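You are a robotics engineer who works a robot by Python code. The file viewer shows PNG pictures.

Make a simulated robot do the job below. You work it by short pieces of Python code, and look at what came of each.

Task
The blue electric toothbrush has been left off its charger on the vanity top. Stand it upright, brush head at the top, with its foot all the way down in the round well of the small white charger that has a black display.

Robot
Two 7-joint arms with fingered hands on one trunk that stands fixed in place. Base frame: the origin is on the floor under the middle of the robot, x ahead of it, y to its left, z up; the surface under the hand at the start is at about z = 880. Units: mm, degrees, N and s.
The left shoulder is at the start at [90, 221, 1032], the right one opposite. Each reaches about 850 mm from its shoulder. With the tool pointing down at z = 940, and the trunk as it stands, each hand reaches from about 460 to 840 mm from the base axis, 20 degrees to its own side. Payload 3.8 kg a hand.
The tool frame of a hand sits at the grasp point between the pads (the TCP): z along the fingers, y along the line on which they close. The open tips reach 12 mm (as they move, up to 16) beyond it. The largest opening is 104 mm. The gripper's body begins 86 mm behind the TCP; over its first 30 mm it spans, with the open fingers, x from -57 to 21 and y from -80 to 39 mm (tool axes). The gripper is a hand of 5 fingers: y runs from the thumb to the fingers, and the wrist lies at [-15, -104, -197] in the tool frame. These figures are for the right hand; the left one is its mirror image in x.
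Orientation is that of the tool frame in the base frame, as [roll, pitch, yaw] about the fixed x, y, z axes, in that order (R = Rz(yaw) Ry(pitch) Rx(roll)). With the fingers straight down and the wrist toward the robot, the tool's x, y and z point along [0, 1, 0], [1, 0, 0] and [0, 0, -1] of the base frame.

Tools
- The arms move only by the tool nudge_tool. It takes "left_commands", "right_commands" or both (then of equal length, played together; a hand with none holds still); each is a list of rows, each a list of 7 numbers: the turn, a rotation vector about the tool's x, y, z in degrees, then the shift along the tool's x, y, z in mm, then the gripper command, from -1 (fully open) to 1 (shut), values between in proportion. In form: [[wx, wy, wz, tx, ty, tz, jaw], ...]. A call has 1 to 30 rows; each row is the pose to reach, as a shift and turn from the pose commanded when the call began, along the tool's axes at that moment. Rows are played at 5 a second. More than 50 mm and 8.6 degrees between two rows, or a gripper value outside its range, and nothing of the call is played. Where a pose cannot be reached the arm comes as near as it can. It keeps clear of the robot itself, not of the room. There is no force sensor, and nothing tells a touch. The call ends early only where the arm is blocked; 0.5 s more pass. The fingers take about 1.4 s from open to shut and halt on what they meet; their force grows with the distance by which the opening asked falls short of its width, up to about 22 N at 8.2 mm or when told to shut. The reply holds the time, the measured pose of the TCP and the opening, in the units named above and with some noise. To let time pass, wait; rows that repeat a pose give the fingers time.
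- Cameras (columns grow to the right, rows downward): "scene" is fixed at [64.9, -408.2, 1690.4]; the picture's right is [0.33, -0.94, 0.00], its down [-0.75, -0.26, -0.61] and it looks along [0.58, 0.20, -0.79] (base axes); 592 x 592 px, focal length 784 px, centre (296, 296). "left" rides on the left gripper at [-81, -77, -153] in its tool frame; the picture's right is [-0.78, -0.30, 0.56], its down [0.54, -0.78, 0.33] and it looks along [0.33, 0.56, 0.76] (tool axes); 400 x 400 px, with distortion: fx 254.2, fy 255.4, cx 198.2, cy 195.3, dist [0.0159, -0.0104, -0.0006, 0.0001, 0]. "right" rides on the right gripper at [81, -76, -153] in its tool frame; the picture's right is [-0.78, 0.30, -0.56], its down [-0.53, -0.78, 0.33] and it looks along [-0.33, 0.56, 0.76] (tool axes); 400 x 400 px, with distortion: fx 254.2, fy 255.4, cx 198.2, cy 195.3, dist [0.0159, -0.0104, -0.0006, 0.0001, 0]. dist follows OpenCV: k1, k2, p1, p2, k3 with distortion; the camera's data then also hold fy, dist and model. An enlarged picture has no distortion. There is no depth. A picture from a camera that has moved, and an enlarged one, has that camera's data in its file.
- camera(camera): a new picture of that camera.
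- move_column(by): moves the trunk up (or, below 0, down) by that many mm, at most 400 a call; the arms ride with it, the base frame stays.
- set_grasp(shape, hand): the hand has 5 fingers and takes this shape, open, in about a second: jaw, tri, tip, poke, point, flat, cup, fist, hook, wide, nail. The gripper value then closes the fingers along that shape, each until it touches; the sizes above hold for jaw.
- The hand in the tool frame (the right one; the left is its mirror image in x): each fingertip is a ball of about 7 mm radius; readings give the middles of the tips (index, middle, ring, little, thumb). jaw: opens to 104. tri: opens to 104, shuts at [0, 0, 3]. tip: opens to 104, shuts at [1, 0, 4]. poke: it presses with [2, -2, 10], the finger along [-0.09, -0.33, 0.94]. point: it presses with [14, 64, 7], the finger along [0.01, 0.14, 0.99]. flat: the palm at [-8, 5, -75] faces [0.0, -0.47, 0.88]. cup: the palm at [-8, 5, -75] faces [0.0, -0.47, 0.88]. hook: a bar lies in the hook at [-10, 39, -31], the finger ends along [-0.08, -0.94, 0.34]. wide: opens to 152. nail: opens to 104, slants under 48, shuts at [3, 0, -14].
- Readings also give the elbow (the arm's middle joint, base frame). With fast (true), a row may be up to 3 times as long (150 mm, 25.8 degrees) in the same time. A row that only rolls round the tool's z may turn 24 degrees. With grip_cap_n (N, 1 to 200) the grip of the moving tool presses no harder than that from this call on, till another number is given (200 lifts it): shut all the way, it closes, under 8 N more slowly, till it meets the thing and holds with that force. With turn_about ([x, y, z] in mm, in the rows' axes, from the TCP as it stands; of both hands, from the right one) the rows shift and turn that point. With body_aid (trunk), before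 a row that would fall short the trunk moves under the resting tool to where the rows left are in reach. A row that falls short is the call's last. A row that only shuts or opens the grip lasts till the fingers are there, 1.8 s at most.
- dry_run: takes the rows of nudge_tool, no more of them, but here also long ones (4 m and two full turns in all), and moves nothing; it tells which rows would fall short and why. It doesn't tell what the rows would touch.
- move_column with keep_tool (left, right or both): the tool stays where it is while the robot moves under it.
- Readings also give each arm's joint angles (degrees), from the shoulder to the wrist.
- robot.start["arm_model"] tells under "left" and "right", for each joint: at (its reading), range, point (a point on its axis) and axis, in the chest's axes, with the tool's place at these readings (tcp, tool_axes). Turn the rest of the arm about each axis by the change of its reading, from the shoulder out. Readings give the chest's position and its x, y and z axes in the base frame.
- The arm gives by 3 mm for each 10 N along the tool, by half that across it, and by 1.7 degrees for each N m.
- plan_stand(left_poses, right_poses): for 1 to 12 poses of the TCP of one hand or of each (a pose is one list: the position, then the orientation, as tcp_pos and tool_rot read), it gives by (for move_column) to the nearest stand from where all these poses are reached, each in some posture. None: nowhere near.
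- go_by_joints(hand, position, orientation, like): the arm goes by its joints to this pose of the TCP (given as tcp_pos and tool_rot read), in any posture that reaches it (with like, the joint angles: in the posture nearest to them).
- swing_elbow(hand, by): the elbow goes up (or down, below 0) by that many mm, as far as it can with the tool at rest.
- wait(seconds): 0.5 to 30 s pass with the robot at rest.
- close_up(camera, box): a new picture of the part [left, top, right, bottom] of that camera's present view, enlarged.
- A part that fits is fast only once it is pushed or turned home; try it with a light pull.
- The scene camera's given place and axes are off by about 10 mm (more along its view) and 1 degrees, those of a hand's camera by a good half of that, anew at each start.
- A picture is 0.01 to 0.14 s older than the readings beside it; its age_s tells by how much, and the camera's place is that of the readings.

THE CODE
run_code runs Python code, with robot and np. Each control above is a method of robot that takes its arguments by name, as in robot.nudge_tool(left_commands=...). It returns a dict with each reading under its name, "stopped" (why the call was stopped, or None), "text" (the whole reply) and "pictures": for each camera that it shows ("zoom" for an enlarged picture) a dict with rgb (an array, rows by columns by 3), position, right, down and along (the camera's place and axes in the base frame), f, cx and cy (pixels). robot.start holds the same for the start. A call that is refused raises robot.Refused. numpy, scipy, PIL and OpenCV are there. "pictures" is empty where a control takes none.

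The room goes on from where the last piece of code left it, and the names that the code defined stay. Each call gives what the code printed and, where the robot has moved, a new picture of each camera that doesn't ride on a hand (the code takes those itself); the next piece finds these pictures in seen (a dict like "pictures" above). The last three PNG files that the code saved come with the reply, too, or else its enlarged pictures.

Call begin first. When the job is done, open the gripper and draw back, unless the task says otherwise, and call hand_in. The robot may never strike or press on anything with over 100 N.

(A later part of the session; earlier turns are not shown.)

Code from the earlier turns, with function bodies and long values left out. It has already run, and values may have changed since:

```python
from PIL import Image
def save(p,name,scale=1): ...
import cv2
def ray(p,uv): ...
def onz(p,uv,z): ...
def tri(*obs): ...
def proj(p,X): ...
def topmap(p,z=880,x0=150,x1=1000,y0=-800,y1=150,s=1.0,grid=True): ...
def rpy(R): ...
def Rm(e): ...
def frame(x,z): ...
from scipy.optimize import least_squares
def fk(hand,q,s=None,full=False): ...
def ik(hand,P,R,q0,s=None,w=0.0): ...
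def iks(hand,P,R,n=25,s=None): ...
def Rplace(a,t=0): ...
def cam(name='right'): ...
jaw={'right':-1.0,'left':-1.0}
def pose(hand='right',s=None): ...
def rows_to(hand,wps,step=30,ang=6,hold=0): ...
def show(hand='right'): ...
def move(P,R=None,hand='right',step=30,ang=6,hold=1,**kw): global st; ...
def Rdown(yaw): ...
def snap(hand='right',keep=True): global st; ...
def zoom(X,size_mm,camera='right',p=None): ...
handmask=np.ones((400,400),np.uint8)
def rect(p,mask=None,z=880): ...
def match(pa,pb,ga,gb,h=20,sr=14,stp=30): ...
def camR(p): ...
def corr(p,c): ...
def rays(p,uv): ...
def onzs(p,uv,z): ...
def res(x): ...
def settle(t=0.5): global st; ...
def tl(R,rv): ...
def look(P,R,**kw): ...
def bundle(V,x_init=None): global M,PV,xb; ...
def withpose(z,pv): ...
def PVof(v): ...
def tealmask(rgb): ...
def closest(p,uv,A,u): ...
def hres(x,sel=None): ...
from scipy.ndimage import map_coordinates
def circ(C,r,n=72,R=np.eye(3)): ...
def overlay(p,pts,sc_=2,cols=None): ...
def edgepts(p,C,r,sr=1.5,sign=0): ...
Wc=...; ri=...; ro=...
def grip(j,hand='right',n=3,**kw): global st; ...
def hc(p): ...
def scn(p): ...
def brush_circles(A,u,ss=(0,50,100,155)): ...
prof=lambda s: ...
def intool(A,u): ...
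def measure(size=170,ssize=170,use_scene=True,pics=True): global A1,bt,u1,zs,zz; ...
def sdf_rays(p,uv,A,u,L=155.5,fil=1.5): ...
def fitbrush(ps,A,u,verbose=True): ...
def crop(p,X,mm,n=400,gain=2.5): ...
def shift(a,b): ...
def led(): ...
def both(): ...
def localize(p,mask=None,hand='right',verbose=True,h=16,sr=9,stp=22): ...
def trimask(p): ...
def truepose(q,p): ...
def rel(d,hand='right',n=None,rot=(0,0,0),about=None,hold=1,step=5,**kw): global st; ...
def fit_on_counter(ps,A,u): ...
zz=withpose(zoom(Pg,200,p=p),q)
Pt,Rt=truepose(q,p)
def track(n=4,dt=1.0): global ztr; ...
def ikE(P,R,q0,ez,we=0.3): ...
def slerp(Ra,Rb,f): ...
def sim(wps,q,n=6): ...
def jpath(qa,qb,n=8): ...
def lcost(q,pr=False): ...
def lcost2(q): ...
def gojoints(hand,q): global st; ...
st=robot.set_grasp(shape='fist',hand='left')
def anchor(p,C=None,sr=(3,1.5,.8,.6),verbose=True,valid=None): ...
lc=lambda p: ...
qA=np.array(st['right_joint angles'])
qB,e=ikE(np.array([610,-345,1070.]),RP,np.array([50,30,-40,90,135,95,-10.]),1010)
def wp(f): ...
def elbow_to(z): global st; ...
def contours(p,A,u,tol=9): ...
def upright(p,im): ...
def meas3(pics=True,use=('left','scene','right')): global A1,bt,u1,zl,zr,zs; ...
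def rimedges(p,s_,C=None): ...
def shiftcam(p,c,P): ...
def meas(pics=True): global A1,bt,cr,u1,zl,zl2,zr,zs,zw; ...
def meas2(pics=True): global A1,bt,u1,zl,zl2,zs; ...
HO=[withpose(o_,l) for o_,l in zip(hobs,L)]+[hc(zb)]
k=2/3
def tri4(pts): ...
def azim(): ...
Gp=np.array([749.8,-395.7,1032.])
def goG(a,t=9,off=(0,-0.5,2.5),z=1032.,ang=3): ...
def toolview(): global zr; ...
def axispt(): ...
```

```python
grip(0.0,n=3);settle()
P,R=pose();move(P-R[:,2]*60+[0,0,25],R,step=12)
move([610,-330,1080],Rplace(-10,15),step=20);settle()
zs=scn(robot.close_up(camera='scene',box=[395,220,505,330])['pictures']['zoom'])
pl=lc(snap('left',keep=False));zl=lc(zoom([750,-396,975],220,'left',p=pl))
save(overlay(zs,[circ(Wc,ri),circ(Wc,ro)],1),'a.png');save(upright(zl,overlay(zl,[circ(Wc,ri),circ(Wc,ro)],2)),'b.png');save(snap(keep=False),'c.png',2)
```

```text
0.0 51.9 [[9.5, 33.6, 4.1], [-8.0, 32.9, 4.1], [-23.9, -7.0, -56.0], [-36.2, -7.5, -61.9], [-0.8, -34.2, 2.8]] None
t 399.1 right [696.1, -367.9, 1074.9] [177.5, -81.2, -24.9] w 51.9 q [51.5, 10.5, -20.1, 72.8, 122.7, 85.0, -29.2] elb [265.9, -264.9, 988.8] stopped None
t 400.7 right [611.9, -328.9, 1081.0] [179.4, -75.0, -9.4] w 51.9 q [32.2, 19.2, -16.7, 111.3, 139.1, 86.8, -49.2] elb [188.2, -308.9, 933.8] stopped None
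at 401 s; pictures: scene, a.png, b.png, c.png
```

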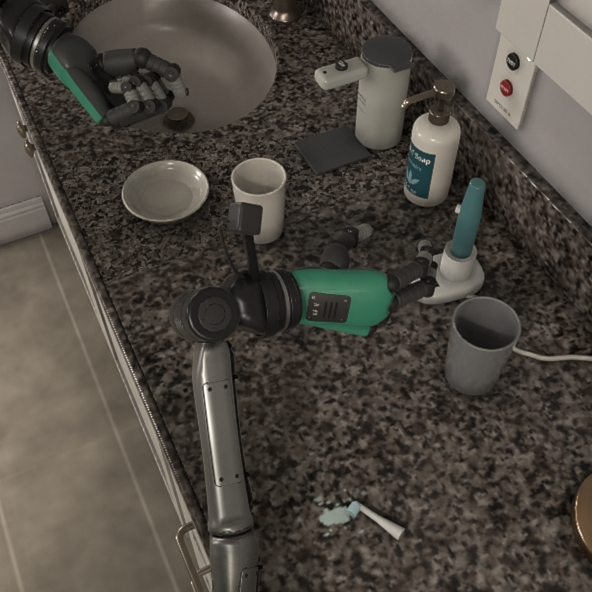

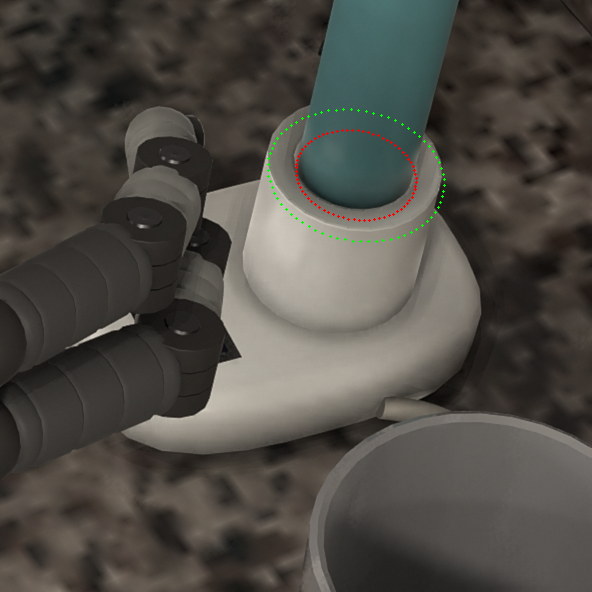

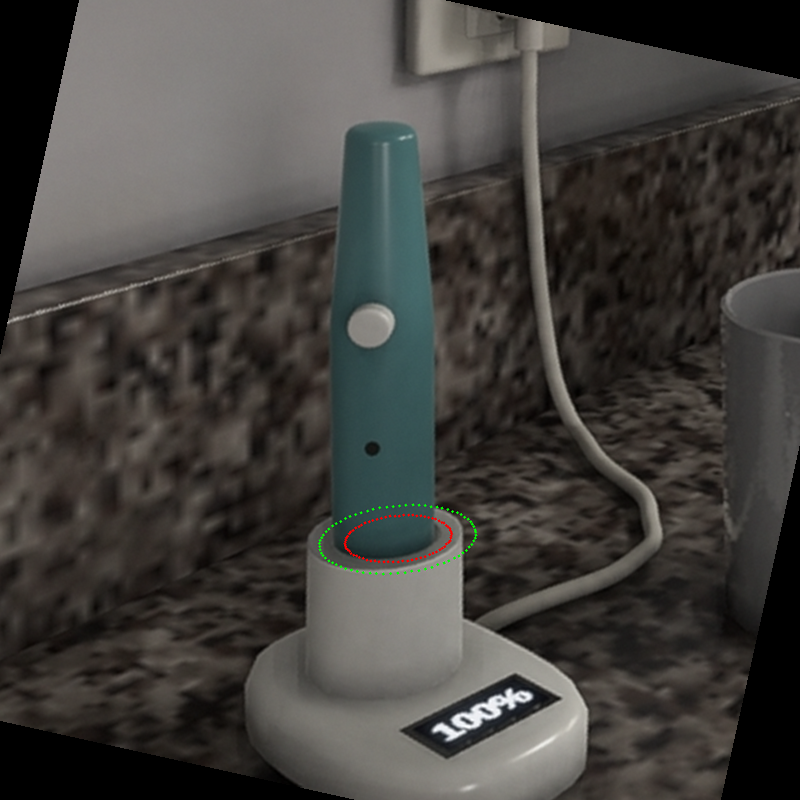

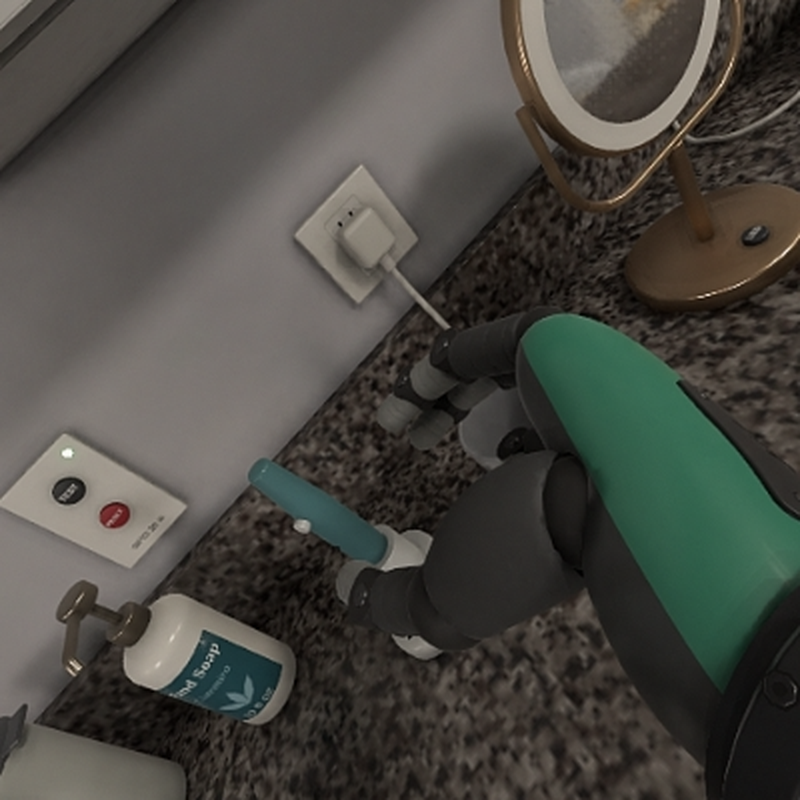

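```python
elbow_to(1020)
st0=st
def wp(f): return fk('right',qA+(qB-qA)*f,st0)
move(wp(4/6)[0]-[25,0,0],wp(4/6)[1],step=30,ang=6);elbow_to(1060)
move(*wp(2.5/6),step=30,ang=6);elbow_to(1110)
move(*wp(1/6),step=30,ang=6);elbow_to(1160)
move([420,-380,1000],Rdown(72),step=30,ang=6);settle()
```

```text
t 402.4 right [610.5, -331.4, 1080.8] [179.6, -75.1, -9.8] w 51.9 q [47.8, 43.4, -41.5, 111.2, 160.4, 99.5, -27.6] elb [207.1, -408.9, 1018.4] stopped None
t 404.4 right [619.4, -378.4, 1120.7] [90.6, -59.8, 99.2] w 51.9 q [32.0, 67.2, -35.8, 111.1, 137.2, 57.9, -13.6] elb [118.1, -482.3, 1067.5] stopped None
t 406.3 right [613.5, -325.5, 1105.5] [115.8, -30.6, 107.1] w 51.9 q [34.2, 80.6, -36.5, 108.8, 120.3, 19.8, -10.4] elb [92.5, -507.0, 1126.8] stopped None
t 407.3 right [613.7, -324.4, 1106.4] [115.8, -30.7, 107.1] w 51.9 q [25.8, 77.9, -26.6, 108.8, 122.3, 17.5, -15.0] elb [90.6, -505.5, 1116.2] stopped None
t 411.2 right [528.3, -288.6, 1032.7] [150.8, -7.2, 124.2] w 52.0 q [27.7, 88.0, -24.3, 110.9, -59.0, 26.2, 150.5] elb [73.2, -512.9, 1163.7] stopped None
t 415.6 right [436.1, -364.2, 1006.7] [175.1, -3.3, 81.3] w 52.0 q [25.3, 10.0, 27.5, 131.4, -163.1, 112.4, 173.1] elb [161.2, -286.8, 916.9] stopped None
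at 416 s; pictures: scene
```

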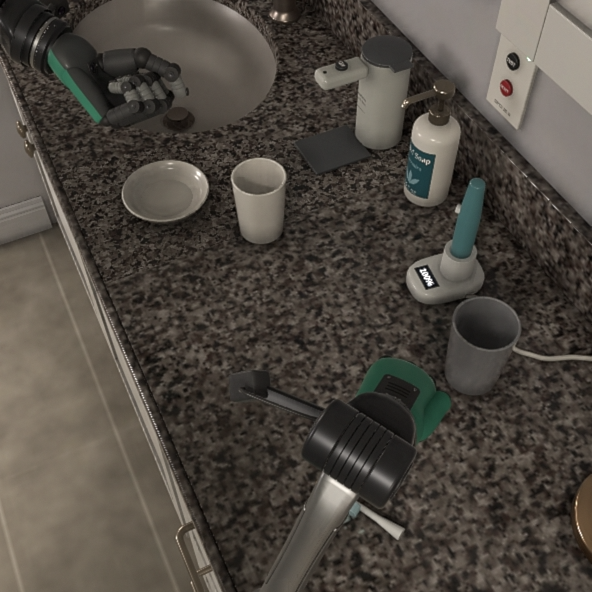

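```python
qn=np.array(st['right_joint angles'])
q1_=np.array([20,80,-15,110,-70,20,150.]);jpath(qn,q1_,6);print()
q2_=np.array([10,85,-5,112,110,-20,-30.]);jpath(q1_,q2_,6);print()
q3_,e=ikE(np.array([420,-380,1000.]),Rdown(72),np.array([0,95,10,120,80,-60,55.]),1190);jpath(q2_,q3_,6)
```

```text
[  25.   10.   27.  131. -163.  112.  173.] tcp [ 437. -365. 1007.] elb [ 160. -285.  915.] wr [ 313. -372. 1193.] x [0.15 0.99 0.06] z [ 0.09  0.04 -0.99]
[  24.   22.   20.  128. -148.   97.  169.] tcp [ 490. -341. 1041.] elb [ 151. -339.  930.] wr [ 336. -363. 1202.] x [-0.14  0.98 -0.1 ] z [ 0.29 -0.05 -0.96]
[  24.   33.   13.  124. -132.   82.  165.] tcp [ 521. -299. 1058.] elb [ 140. -387.  955.] wr [ 358. -355. 1200.] x [-0.38  0.9  -0.2 ] z [ 0.43 -0.02 -0.9 ]
[  23.   45.    6.  121. -117.   66.  162.] tcp [ 534. -260. 1060.] elb [ 127. -430.  988.] wr [ 376. -353. 1189.] x [-0.55  0.81 -0.22] z [ 0.48  0.1  -0.87]
[  22.   57.   -1.  117. -101.   51.  158.] tcp [ 538. -239. 1055.] elb [ 113. -465. 1029.] wr [ 390. -360. 1172.] x [-0.64  0.75 -0.16] z [ 0.48  0.22 -0.85]
[ 21.  68.  -8. 114. -86.  35. 154.] tcp [ 546. -246. 1048.] elb [  98. -491. 1075.] wr [ 398. -379. 1151.] x [-0.64  0.77 -0.08] z [ 0.48  0.32 -0.82]
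[ 20.  80. -15. 110. -70.  20. 150.] tcp [ 561. -288. 1043.] elb [  83. -507. 1126.] wr [ 398. -410. 1134.] x [-0.53  0.85  0.01] z [ 0.52  0.33 -0.79]

[ 20.  80. -15. 110. -70.  20. 150.] tcp [ 561. -288. 1043.] elb [  83. -507. 1126.] wr [ 398. -410. 1134.] x [-0.53  0.85  0.01] z [ 0.52  0.33 -0.79]
[ 18.  81. -13. 110. -40.  13. 120.] tcp [ 568. -280. 1082.] elb [  81. -508. 1130.] wr [ 396. -412. 1137.] x [-0.55  0.83 -0.02] z [ 0.63  0.4  -0.67]
[ 17.  82. -12. 111. -10.   7.  90.] tcp [ 581. -294. 1109.] elb [  79. -509. 1134.] wr [ 394. -413. 1139.] x [-0.48  0.88 -0.04] z [ 0.72  0.37 -0.58]
[ 15.  82. -10. 111.  20.   0.  60.] tcp [ 592. -318. 1112.] elb [  77. -510. 1137.] wr [ 392. -414. 1142.] x [-0.37  0.93 -0.05] z [ 0.76  0.28 -0.58]
[ 13.  83.  -8. 111.  50.  -7.  30.] tcp [ 592. -333. 1092.] elb [  75. -511. 1142.] wr [ 390. -414. 1145.] x [-0.32  0.95 -0.06] z [ 0.72  0.2  -0.66]
[ 12.  84.  -7. 112.  80. -13.   0.] tcp [ 577. -328. 1065.] elb [  74. -511. 1146.] wr [ 389. -415. 1148.] x [-0.38  0.92 -0.07] z [ 0.62  0.19 -0.76]
[ 10.  85.  -5. 112. 110. -20. -30.] tcp [ 551. -300. 1050.] elb [  73. -512. 1150.] wr [ 387. -414. 1151.] x [-0.53  0.84 -0.06] z [ 0.52  0.27 -0.81]

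[ 10.  85.  -5. 112. 110. -20. -30.] tcp [ 551. -300. 1050.] elb [  73. -512. 1150.] wr [ 387. -414. 1151.] x [-0.53  0.84 -0.06] z [ 0.52  0.27 -0.81]
[ 22.  87. -16. 115. 102. -28. -16.] tcp [ 525. -282. 1035.] elb [  75. -513. 1163.] wr [ 382. -395. 1165.] x [-0.55  0.84  0.02] z [ 0.37  0.26 -0.89]
[ 34.  90. -27. 119.  95. -36.  -1.] tcp [ 499. -282. 1020.] elb [  72. -513. 1175.] wr [ 374. -382. 1176.] x [-0.49  0.87  0.07] z [ 0.23  0.2  -0.95]
[ 45.  92. -38. 122.  87. -44.  13.] tcp [ 475. -298. 1008.] elb [  64. -514. 1185.] wr [ 362. -373. 1185.] x [-0.36  0.93  0.08] z [ 0.11  0.13 -0.99]
[ 57.  95. -49. 125.  79. -52.  28.] tcp [ 454. -322. 1001.] elb [  53. -514. 1192.] wr [ 348. -368. 1192.] x [-0.17  0.98  0.06] z [ 0.03  0.07 -1.  ]
[ 69.  97. -60. 128.  72. -60.  42.] tcp [ 436. -351.  998.] elb [  39. -514. 1194.] wr [ 332. -365. 1196.] x [0.06 1.   0.02] z [-0.01  0.02 -1.  ]
[ 81. 100. -71. 132.  64. -68.  56.] tcp [ 420. -380. 1000.] elb [  24. -514. 1191.] wr [ 316. -362. 1197.] x [ 0.31  0.95 -0.  ] z [-0. -0. -1.]
at 416 s; pictures: none, as the robot has not moved
```

```python
try:
    gojoints('right',q1_);gojoints('right',q2_)
    q3_,e=ikE(np.array([420,-380,1000.]),Rdown(72),np.array([0,100,5,128,75,-60,55.]),1222);print(q3_);gojoints('right',q3_)
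except robot.Refused as e: print(e)
```

```text
t 418.9 right [562.3, -287.7, 1042.9] [142.2, -0.8, 122.3] w 52.0 q [20.3, 80.1, -15.2, 109.9, -69.6, 20.2, 149.9] elb [79.6, -506.3, 1129.0] stopped None
t 422.9 right [551.7, -299.9, 1051.1] [144.2, 3.5, 121.9] w 52.0 q [7.0, 83.9, -1.3, 112.4, 107.2, -20.8, -28.0] elb [70.4, -510.6, 1142.7] stopped None
[ 52.3  103.09 -45.41 131.74  66.42 -62.88  59.03]
t 425.1 right [420.1, -380.8, 999.2] [179.7, 0.1, 71.8] w 52.0 q [49.6, 104.4, -43.3, 132.1, 66.5, -61.6, 59.9] elb [22.7, -508.7, 1229.6] stopped None
at 425 s; pictures: scene
```

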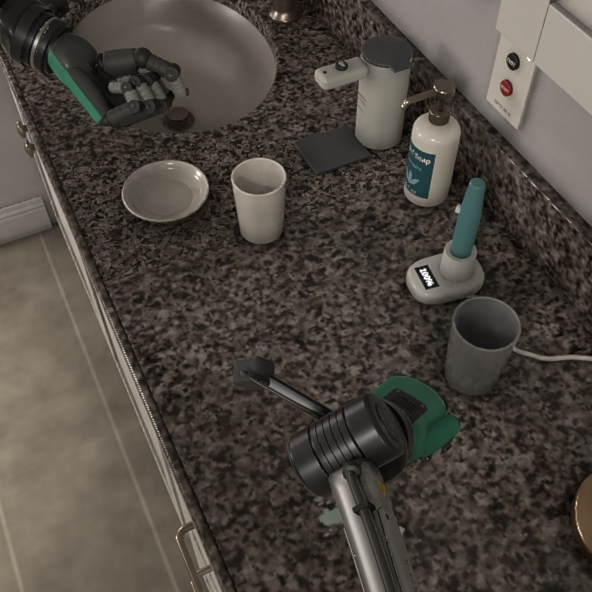

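```python
st=robot.set_grasp(shape='nail',hand='right');jaw['right']=-1.0;print(st['right_fingertips'])
move([440,-400,960],Rdown(72),step=15);settle()
p=snap(keep=False);q=localize(p);H0=np.array([398,-387,882.]);h5=withpose(zoom(H0,90,p=p),q);save(h5,'a.png',2)
for j in(0.3,0.55,0.8): grip(j,n=2,grip_cap_n=200)
save(snap(keep=False),'b.png',2)
pl=lc(snap('left',keep=False));save(pl,'c.png',2)
grip(0.5,n=2)
```

```text
[[0.1, 55.9, 3.5], [-9.1, -3.7, -44.8], [-23.9, -7.0, -56.0], [-36.2, -7.5, -61.9], [-0.2, -59.5, 1.1]]
t 427.5 right [439.6, -400.5, 960.4] [-179.7, 0.3, 72.0] w 99.8 q [45.9, 100.0, -46.1, 126.0, 61.4, -57.9, 58.5] elb [38.9, -513.1, 1210.3] stopped None
loc n 111 res 0.05 dcam [ 0.53 -0.53 -0.6 ] drot [0.12 0.09 0.07] dTCP [ 0.4  -0.16 -0.88]
0.3 35.2 [[2.4, 23.9, -13.7], [-9.1, -3.7, -47.1], [-23.9, -7.0, -56.0], [-36.2, -7.7, -62.3], [0.6, -26.0, -14.5]] None
0.55 23.9 [[2.4, 17.4, -14.4], [-9.1, -3.7, -47.1], [-23.9, -7.0, -56.0], [-36.2, -7.7, -62.3], [1.5, -19.9, -14.9]] None
0.8 10.2 [[4.4, 12.5, -14.5], [-9.1, -3.7, -47.1], [-23.9, -7.0, -56.0], [-36.2, -7.7, -62.3], [2.9, -13.4, -14.9]] None
0.5 26.2 [[2.3, 20.3, -14.4], [-9.1, -3.7, -47.1], [-25.3, -6.5, -54.2], [-36.2, -7.7, -62.3], [3.8, -21.0, -15.2]] None
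at 433 s; pictures: scene, a.png, b.png, c.png
```

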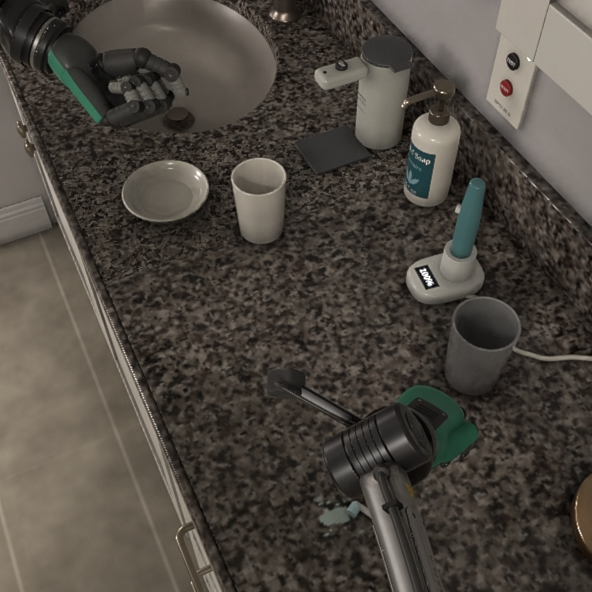

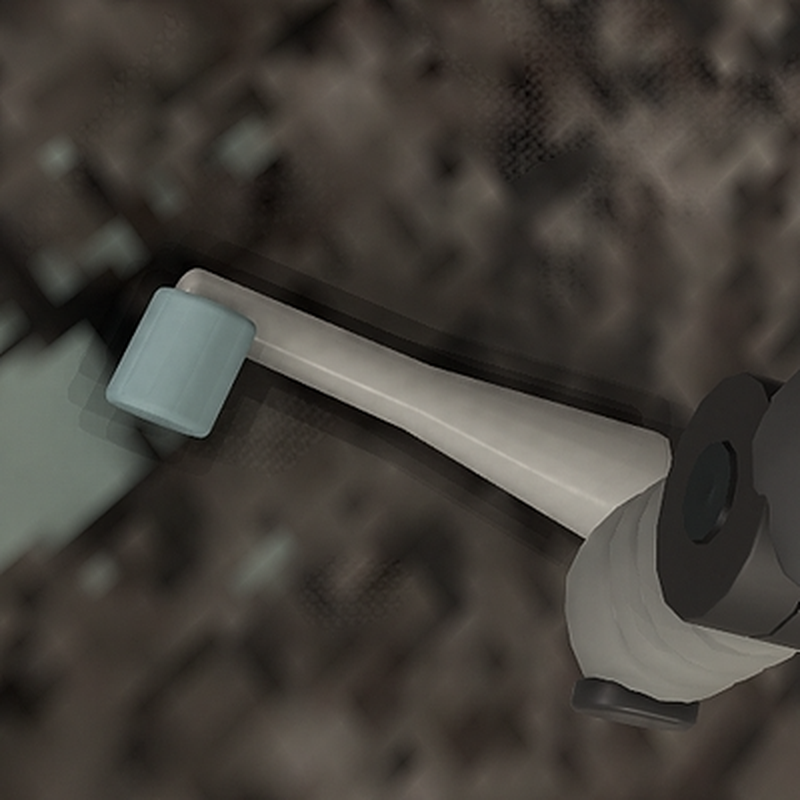

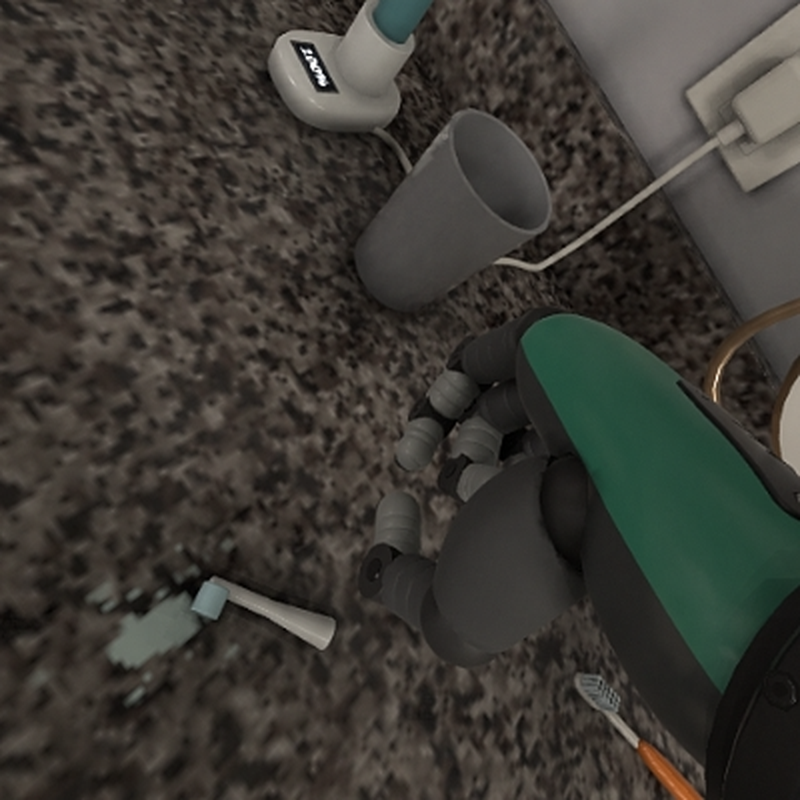

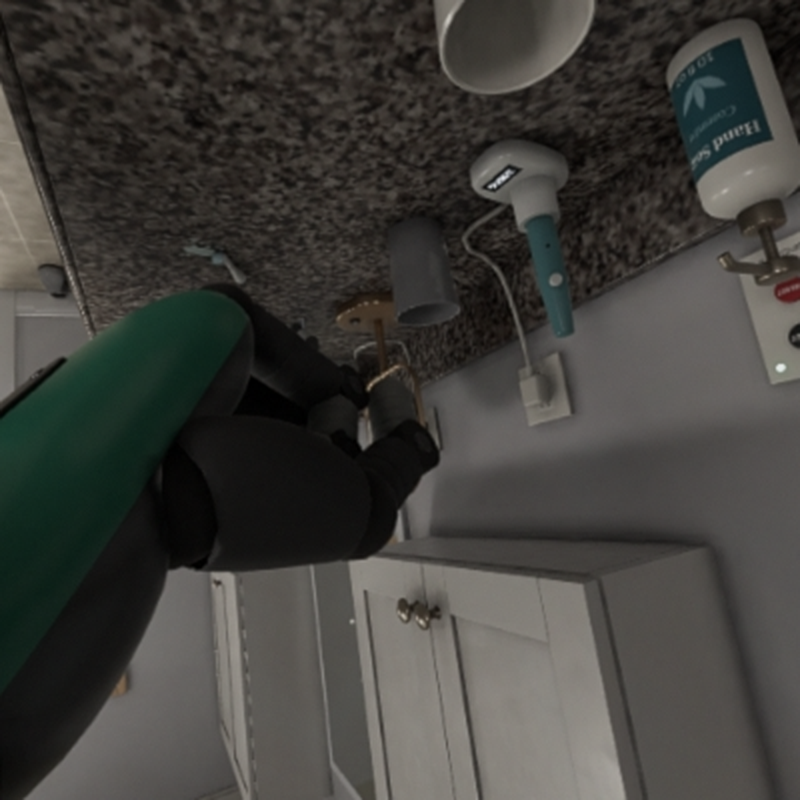

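```python
hprof=[7.6,3.6,3.2,34.,62.]
def hsdf(p,uv,A,u,hp=None,fil=0.6):
    hp=hprof if hp is None else hp;L_=hp[4]
    d=rays(p,uv);d/=np.linalg.norm(d,axis=1)[:,None];w=p['position']-A
    b=d@u;s0=np.clip((w@u-b*(d@w))/(1-b*b),0,L_)
    t0=((A+s0[:,None]*u-p['position'])*d).sum(1)
    T=t0[:,None]+np.arange(-10,10.1,.25)[None]
    Xs=w+T[...,None]*d[:,None,:];s=Xs@u;rho=np.sqrt(np.maximum((Xs**2).sum(-1)-s*s,0))
    a=rho-np.interp(s,[0,hp[3],L_],hp[:3])+fil;c=np.maximum(-s,s-L_)+fil
    return (np.hypot(np.maximum(a,0),np.maximum(c,0))+np.minimum(np.maximum(a,c),0)-fil).min(1)
def hoverlay(A,u,ss=None):
    Rb=frame(u,[0.3,0.2,-1] if abs(u[2])<.8 else [1,0,0])[:,[1,2,0]]
    return [circ(A+u*s,np.interp(s,[0,hprof[3],hprof[4]],hprof[:3]),30,Rb) for s in(ss or(0,15,hprof[3],hprof[4]))]
def hedges(p,A,u,sr,smax=48,thr=2.0):
    """edge points near the model's flanks and base"""
    f_=cv2.GaussianBlur(p['rgb'].astype(np.float32),(0,0),0.7);mmpp=np.linalg.norm(A-p['position'])/p['f']
    v=A+u*25-p['position'];n=np.cross(u,v);n/=np.linalg.norm(n);m=np.cross(n,u)
    X=[];D_=[]
    for s in np.arange(1.5,smax,1.0):
        r_=np.interp(s,[0,hprof[3],hprof[4]],hprof[:3])
        for sg in(1,-1): X.append(A+u*s+sg*n*r_);D_.append(sg*n)
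    side=-np.sign((A-p['position'])@u)*np.sign(m@v)*-1
    for a in np.linspace(-1.2,1.2,15):
        c=[A+hprof[0]*(np.sin(a)*n+k_*np.cos(a)*m) for k_ in(1,-1)]
        uu=proj(p,np.array(c+[A+u*20]));dirn=proj(p,A)[0]-uu[2]
        X.append(c[int((uu[1]-uu[0])@dirn>0)]);D_.append(-u)
    X=np.array(X);D_=np.array(D_);uv=proj(p,X);N=proj(p,X+D_*.5)-uv;N/=np.linalg.norm(N,axis=1)[:,None]
    ts=np.arange(-sr/mmpp,sr/mmpp,.25);UV=uv[None]+ts[:,None,None]*N[None]
    I=np.stack([map_coordinates(f_[...,c],[UV[...,1]-.5,UV[...,0]-.5],order=1,mode='nearest') for c in range(3)],-1)
    G_=np.linalg.norm(np.gradient(I,axis=0),axis=-1)*4/3**.5;k=G_.argmax(0);j=np.arange(len(X));W=f_.shape[0]
    w=(G_[k,j]>thr)&(k>0)&(k<len(ts)-1)&(uv>3).all(1)&(uv<W-3).all(1)
    return UV[k,j][w]
def fithead(ps,A,u,shape=False,srs=(3,2,1,.6),verbose=True):
    global hprof
    for sr in srs:
        Es=[hedges(p,A,u,sr) for p in ps];B=frame(u,[0.3,0.2,-1] if abs(u[2])<.8 else [1,0,0])
        def g(x):
            uu=u+B[:,1]*x[2]/40+B[:,2]*x[3]/40;uu/=np.linalg.norm(uu)
            return A+u*(22+x[4])+B[:,1]*x[0]+B[:,2]*x[1]-uu*22,uu,list(np.array(hprof)+(np.r_[x[5:9],0] if shape else 0))
        o=least_squares(lambda x:np.concatenate([hsdf(p,E,*g(x)) for p,E in zip(ps,Es) if len(E)]+[x*.03]),np.zeros(9 if shape else 5),loss='cauchy',f_scale=sr/5,max_nfev=25)
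        A,u,hp=g(o.x)
        if shape and sr<1.5: hprof=hp
    if verbose: print('n',[len(E) for E in Es],'med',np.median(np.abs(o.fun)).round(2))
    return A,u
Ah=np.array([389,-417,883.]);uh=np.array([.31,.95,-.02]);uh/=np.linalg.norm(uh)
HP=[HO[0],HO[1],h5]
Ah,uh=fithead(HP,Ah,uh,srs=(4,3,2));Ah,uh=fithead(HP,Ah,uh,True,srs=(2,1,.6,.6));print(Ah,uh,np.array(hprof),np.degrees(np.arctan2(uh[1],uh[0])))
save(np.hstack([overlay(p_,hoverlay(Ah,uh),2)[100:700] for p_ in HP[:2]]),'a.png');save(overlay(h5,hoverlay(Ah,uh),2),'b.png')
```

```text
n [106, 107, 107] med 0.14
n [103, 103, 86] med 0.09
[ 390.78 -419.12  879.85] [ 0.31  0.91 -0.27] [ 7.34  3.68  3.15 32.16 62.  ] 71.47013736461926
at 433 s; pictures: a.png, b.png
```

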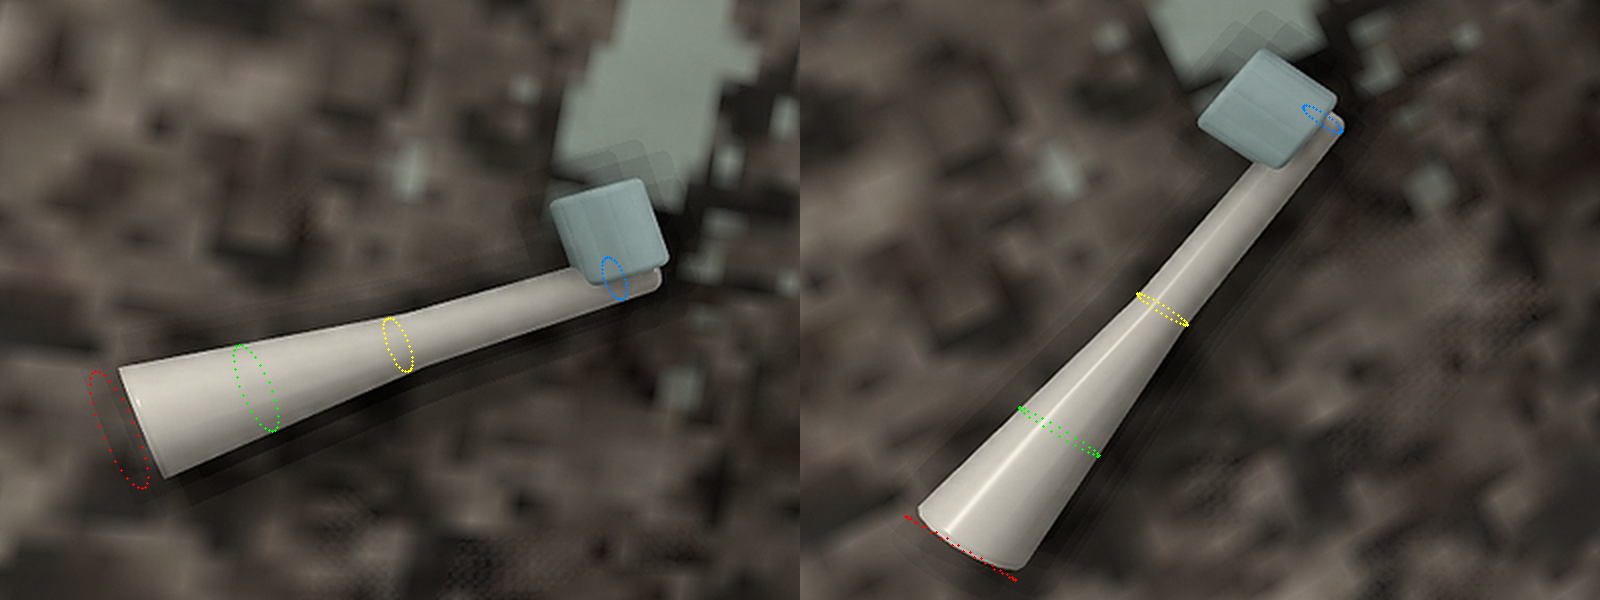

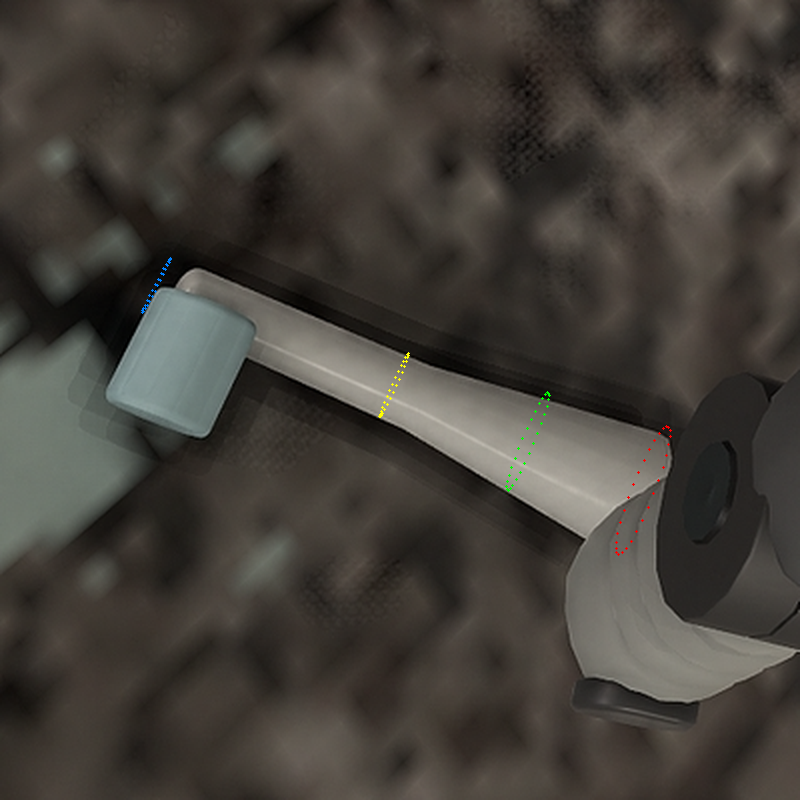

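```python
def fithead_c(ps,A,u,shape=False,srs=(3,2,1,.6)):
    global hprof
    for sr in srs:
        Es=[hedges(p,A,u,sr) for p in ps];y0=np.arctan2(u[1],u[0])
        def g(x):
            uu=np.array([np.cos(y0+x[2]/40),np.sin(y0+x[2]/40),-.025]);uu/=np.linalg.norm(uu)
            return np.array([A[0]+x[0],A[1]+x[1],882.6]),uu,list(np.array(hprof)+(np.r_[x[3:7],0] if shape else 0))
        o=least_squares(lambda x:np.concatenate([hsdf(p,E,*g(x)) for p,E in zip(ps,Es) if len(E)]+[x*.03]),np.zeros(7 if shape else 3),loss='cauchy',f_scale=sr/5,max_nfev=25)
        A,u,hp=g(o.x)
        if shape: hprof=hp
    print('n',[len(E) for E in Es],'med',np.median(np.abs(o.fun)).round(2));return A,u
Ah=onz(HO[1],(729*k-400,478*k),882.6) if False else np.array([391,-417.5,882.6]);uh=np.array([.31,.95,-.025]);uh/=np.linalg.norm(uh)
hprof=[7.2,3.65,3.15,31.,60.]
Ah,uh=fithead_c(HP,Ah,uh,srs=(4,3,2));Ah,uh=fithead_c(HP,Ah,uh,True,srs=(1.5,1,.6));print(Ah,uh,np.array(hprof),np.degrees(np.arctan2(uh[1],uh[0])))
print('tip s',[closest(p_,[uv],Ah,uh)[0] for p_,uv in zip(HP,[(330.5,188),(267,108),(92,139)])])
save(np.hstack([overlay(p_,hoverlay(Ah,uh),2)[100:700] for p_ in HP[:2]]),'a.png');save(overlay(h5,hoverlay(Ah,uh),2),'b.png')
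```

```text
n [109, 109, 107] med 0.35
n [109, 108, 65] med 0.06
[ 391.23 -417.03  882.6 ] [ 0.3   0.95 -0.02] [ 7.02  3.53  2.96 29.86 60.  ] 72.64075654090067
tip s [array([60.36]), array([59.6]), array([59.38])]
at 433 s; pictures: a.png, b.png
```

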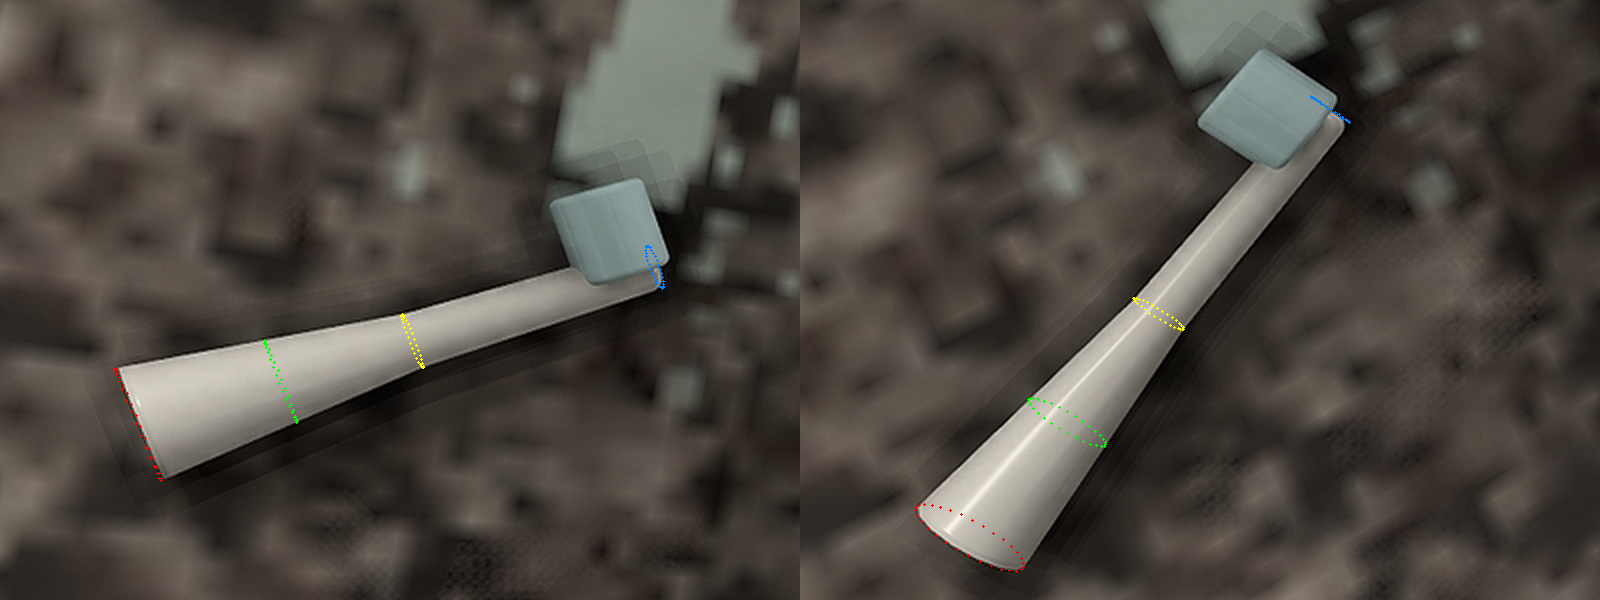

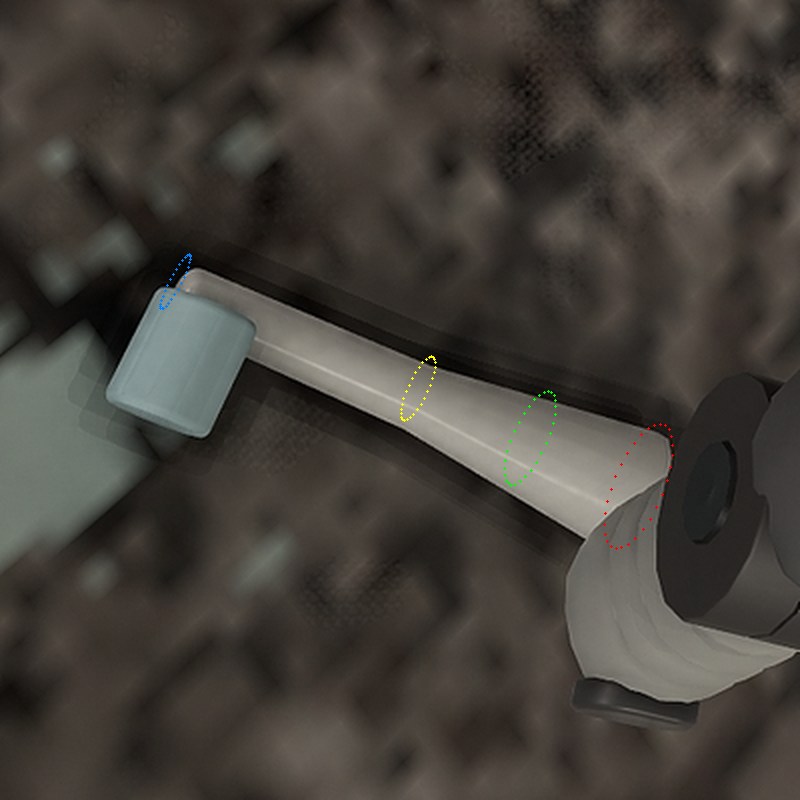

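```python
Rh=Rdown(72.8);Gh=Ah+uh*22;Th=Gh-Rh@np.array([2.8,-0.4,0]);print(Gh,Th)
move([Th[0],Th[1],925],Rh,step=15);move([Th[0],Th[1],890],Rh,step=8);settle()
def nailmask():
    m=handmask.copy();cv2.fillPoly(m,[np.array([[185,215],[205,180],[260,150],[400,215],[400,400],[290,330],[215,335],[170,295]])],0);return m
def checkh():
    global p,q,Pt,Rt,zz
    p=snap(keep=False);q=localize(p,nailmask());Pt,Rt=truepose(q,p);print(Pt,'grasp pt in tool',Rt.T@(Gh-Pt),Rt.T@uh*100,np.array(st['right_fingertips'])[[0,4]].ravel())
    zz=withpose(zoom(Gh+[0,0,5],90,p=p),q);tips=Pt+np.array(st['right_fingertips'])@Rt.T;save(overlay(zz,hoverlay(Ah,uh)+[tips],2),'a.png')
    pl=lc(snap('left',keep=False));zl=lc(zoom(Gh,90,'left',p=pl));save(np.array(Image.fromarray(overlay(zl,[tips],2)).rotate(180)),'b.png')
checkh()
```

```text
[ 397.79 -396.04  882.05] [ 397.34 -398.83  882.05]
t 434.6 right [397.9, -399.4, 925.4] [-180.0, -0.4, 72.5] w 26.2 q [43.8, 108.7, -54.7, 132.9, 54.3, -47.2, 66.8] elb [12.2, -503.9, 1242.0] stopped None
t 436.0 right [396.4, -397.4, 888.8] [179.9, 0.0, 73.0] w 26.2 q [41.4, 105.4, -58.5, 131.5, 45.4, -45.4, 71.5] elb [22.8, -510.2, 1225.9] stopped None
loc n 84 res 0.04 dcam [ 1.74 -0.58  0.46] drot [-0.03  0.09 -0.02] dTCP [ 1.47 -0.68  0.44]
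[ 397.77 -397.98  889.44] grasp pt in tool [ 1.87 -0.56  7.39] [99.97  0.58  2.41] [  2.3  20.3 -14.4   3.8 -21.  -15.2]
at 437 s; pictures: scene, a.png, b.png
```

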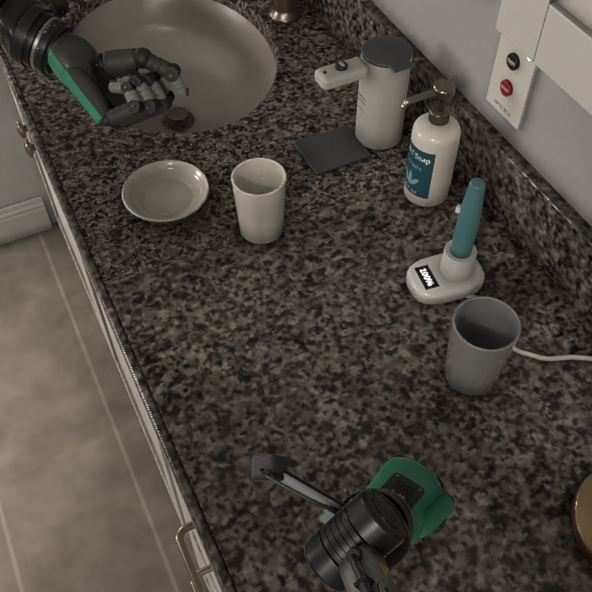

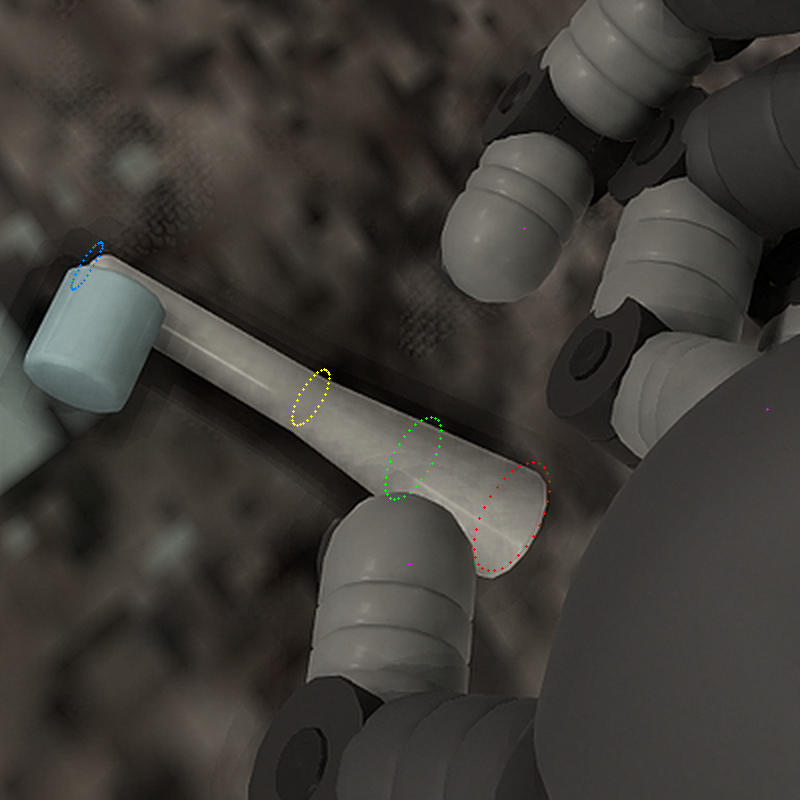

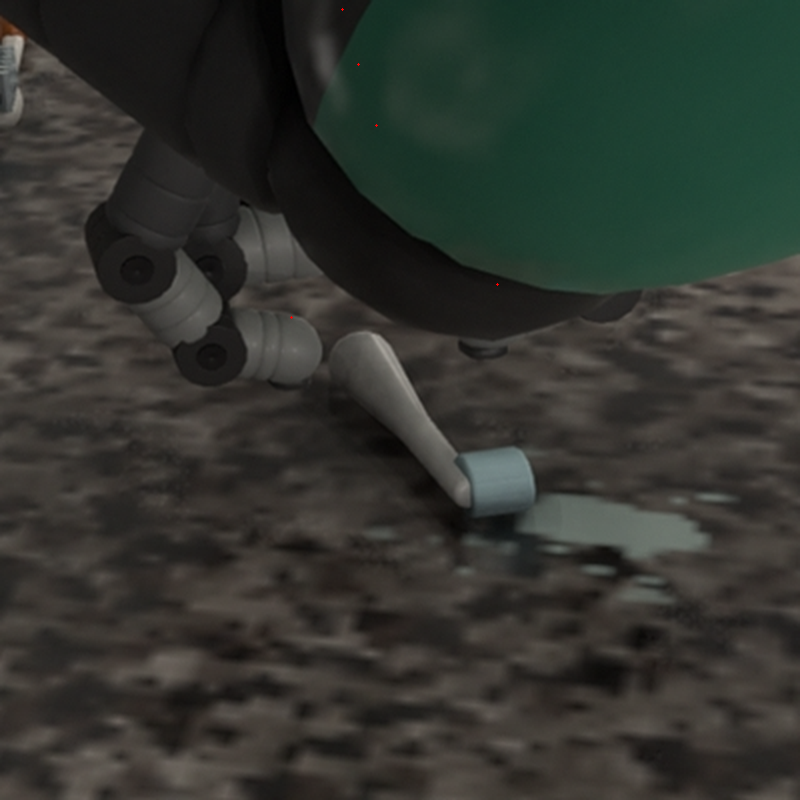

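```python
rel(Rt@[-0.8,-0.2,0]+[0,0,-12],step=4);settle();checkh()
for i in range(4):
    z0=Pt[2];rel([0,0,-2.5]);settle();checkh()
    if z0-Pt[2]<1.3: break
```

```text
t 437.6 right [397.0, -397.3, 877.4] [179.9, 0.0, 73.0] w 26.2 q [40.7, 104.4, -59.8, 130.9, 42.7, -44.7, 73.1] elb [28.3, -511.7, 1221.9] stopped None
loc n 83 res 0.05 dcam [ 1.08 -0.24 -1.18] drot [ 0.    0.04 -0.01] dTCP [ 0.95 -0.23 -1.2 ]
[ 397.95 -397.63  876.3 ] grasp pt in tool [ 1.47 -0.61 -5.75] [99.97  0.61  2.49] [  2.3  20.3 -14.4   3.8 -21.  -15.2]
t 438.8 right [395.0, -397.9, 876.6] [179.9, 0.0, 73.0] w 26.2 q [40.6, 104.3, -60.1, 130.8, 42.2, -44.5, 73.4] elb [27.3, -513.2, 1222.6] stopped None
loc n 82 res 0.05 dcam [0.82 0.22 1.  ] drot [ 0.05  0.04 -0.05] dTCP [0.6  0.3  0.86]
[ 395.6  -397.6   877.46] grasp pt in tool [ 2.13  1.64 -4.59] [99.98  0.54  2.56] [  2.3  20.3 -14.4   3.8 -21.  -15.2]
at 439 s; pictures: scene, a.png, b.png
```

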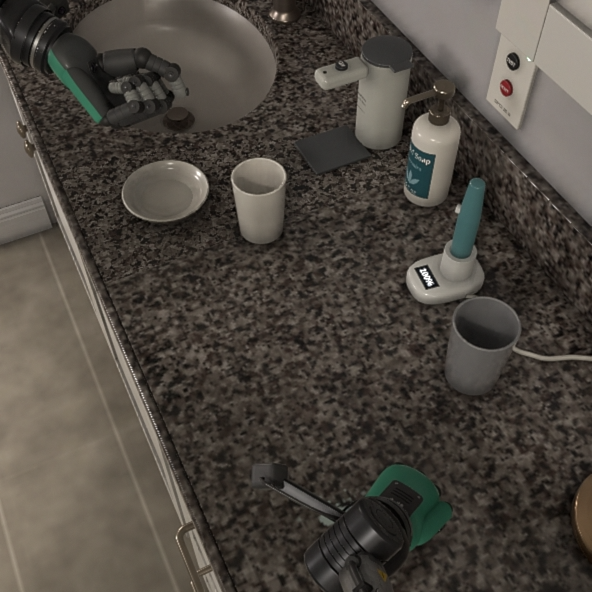

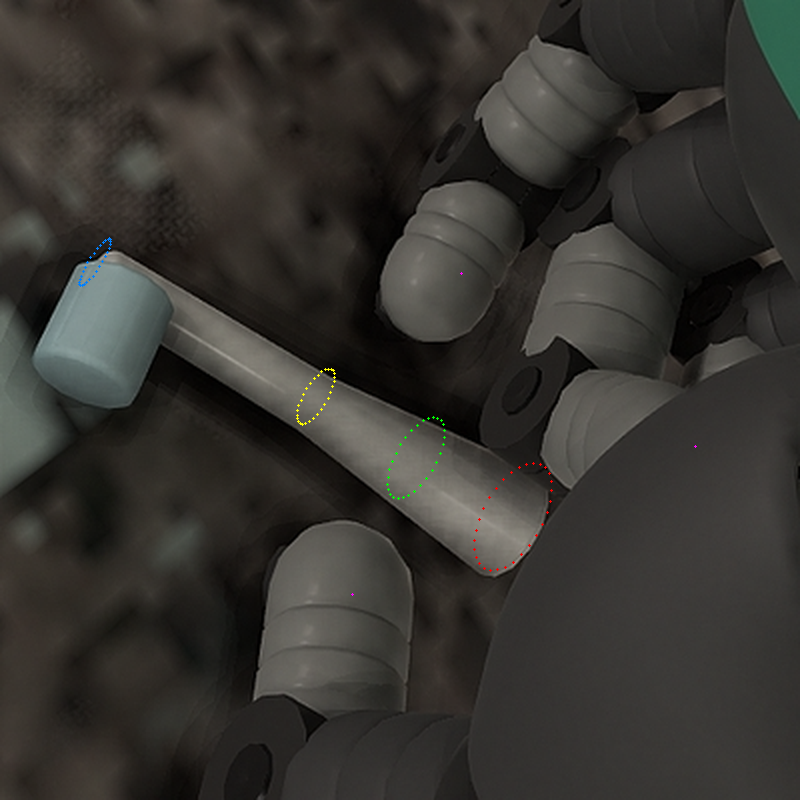

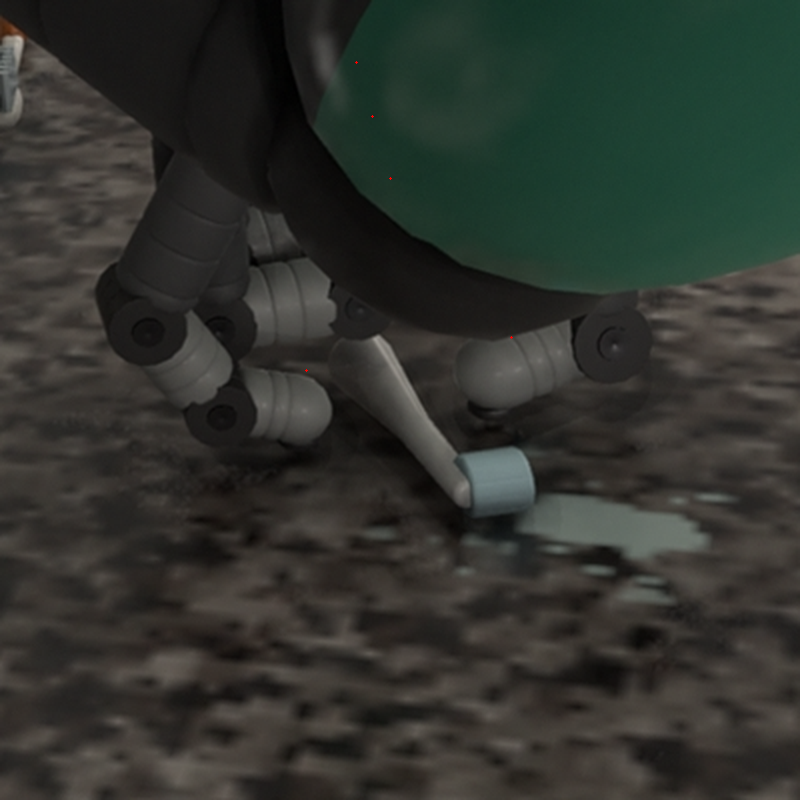

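```python
rel(Rt@[-0.3,1.2,0]+[0,0,-2.5]);settle();checkh()
```

```text
t 439.8 right [397.5, -398.3, 874.0] [179.9, 0.0, 73.0] w 26.2 q [40.4, 103.8, -60.1, 130.3, 41.9, -44.5, 73.4] elb [29.6, -509.6, 1221.0] stopped None
loc n 80 res 0.05 dcam [1.36 0.45 1.4 ] drot [-0.04  0.01 -0.11] dTCP [1.13 0.23 1.46]
[ 398.43 -397.87  875.46] grasp pt in tool [ 1.56 -1.14 -6.6 ] [99.98  0.42  2.42] [  2.3  20.3 -14.4   3.8 -21.  -15.2]
at 440 s; pictures: scene, a.png, b.png
```

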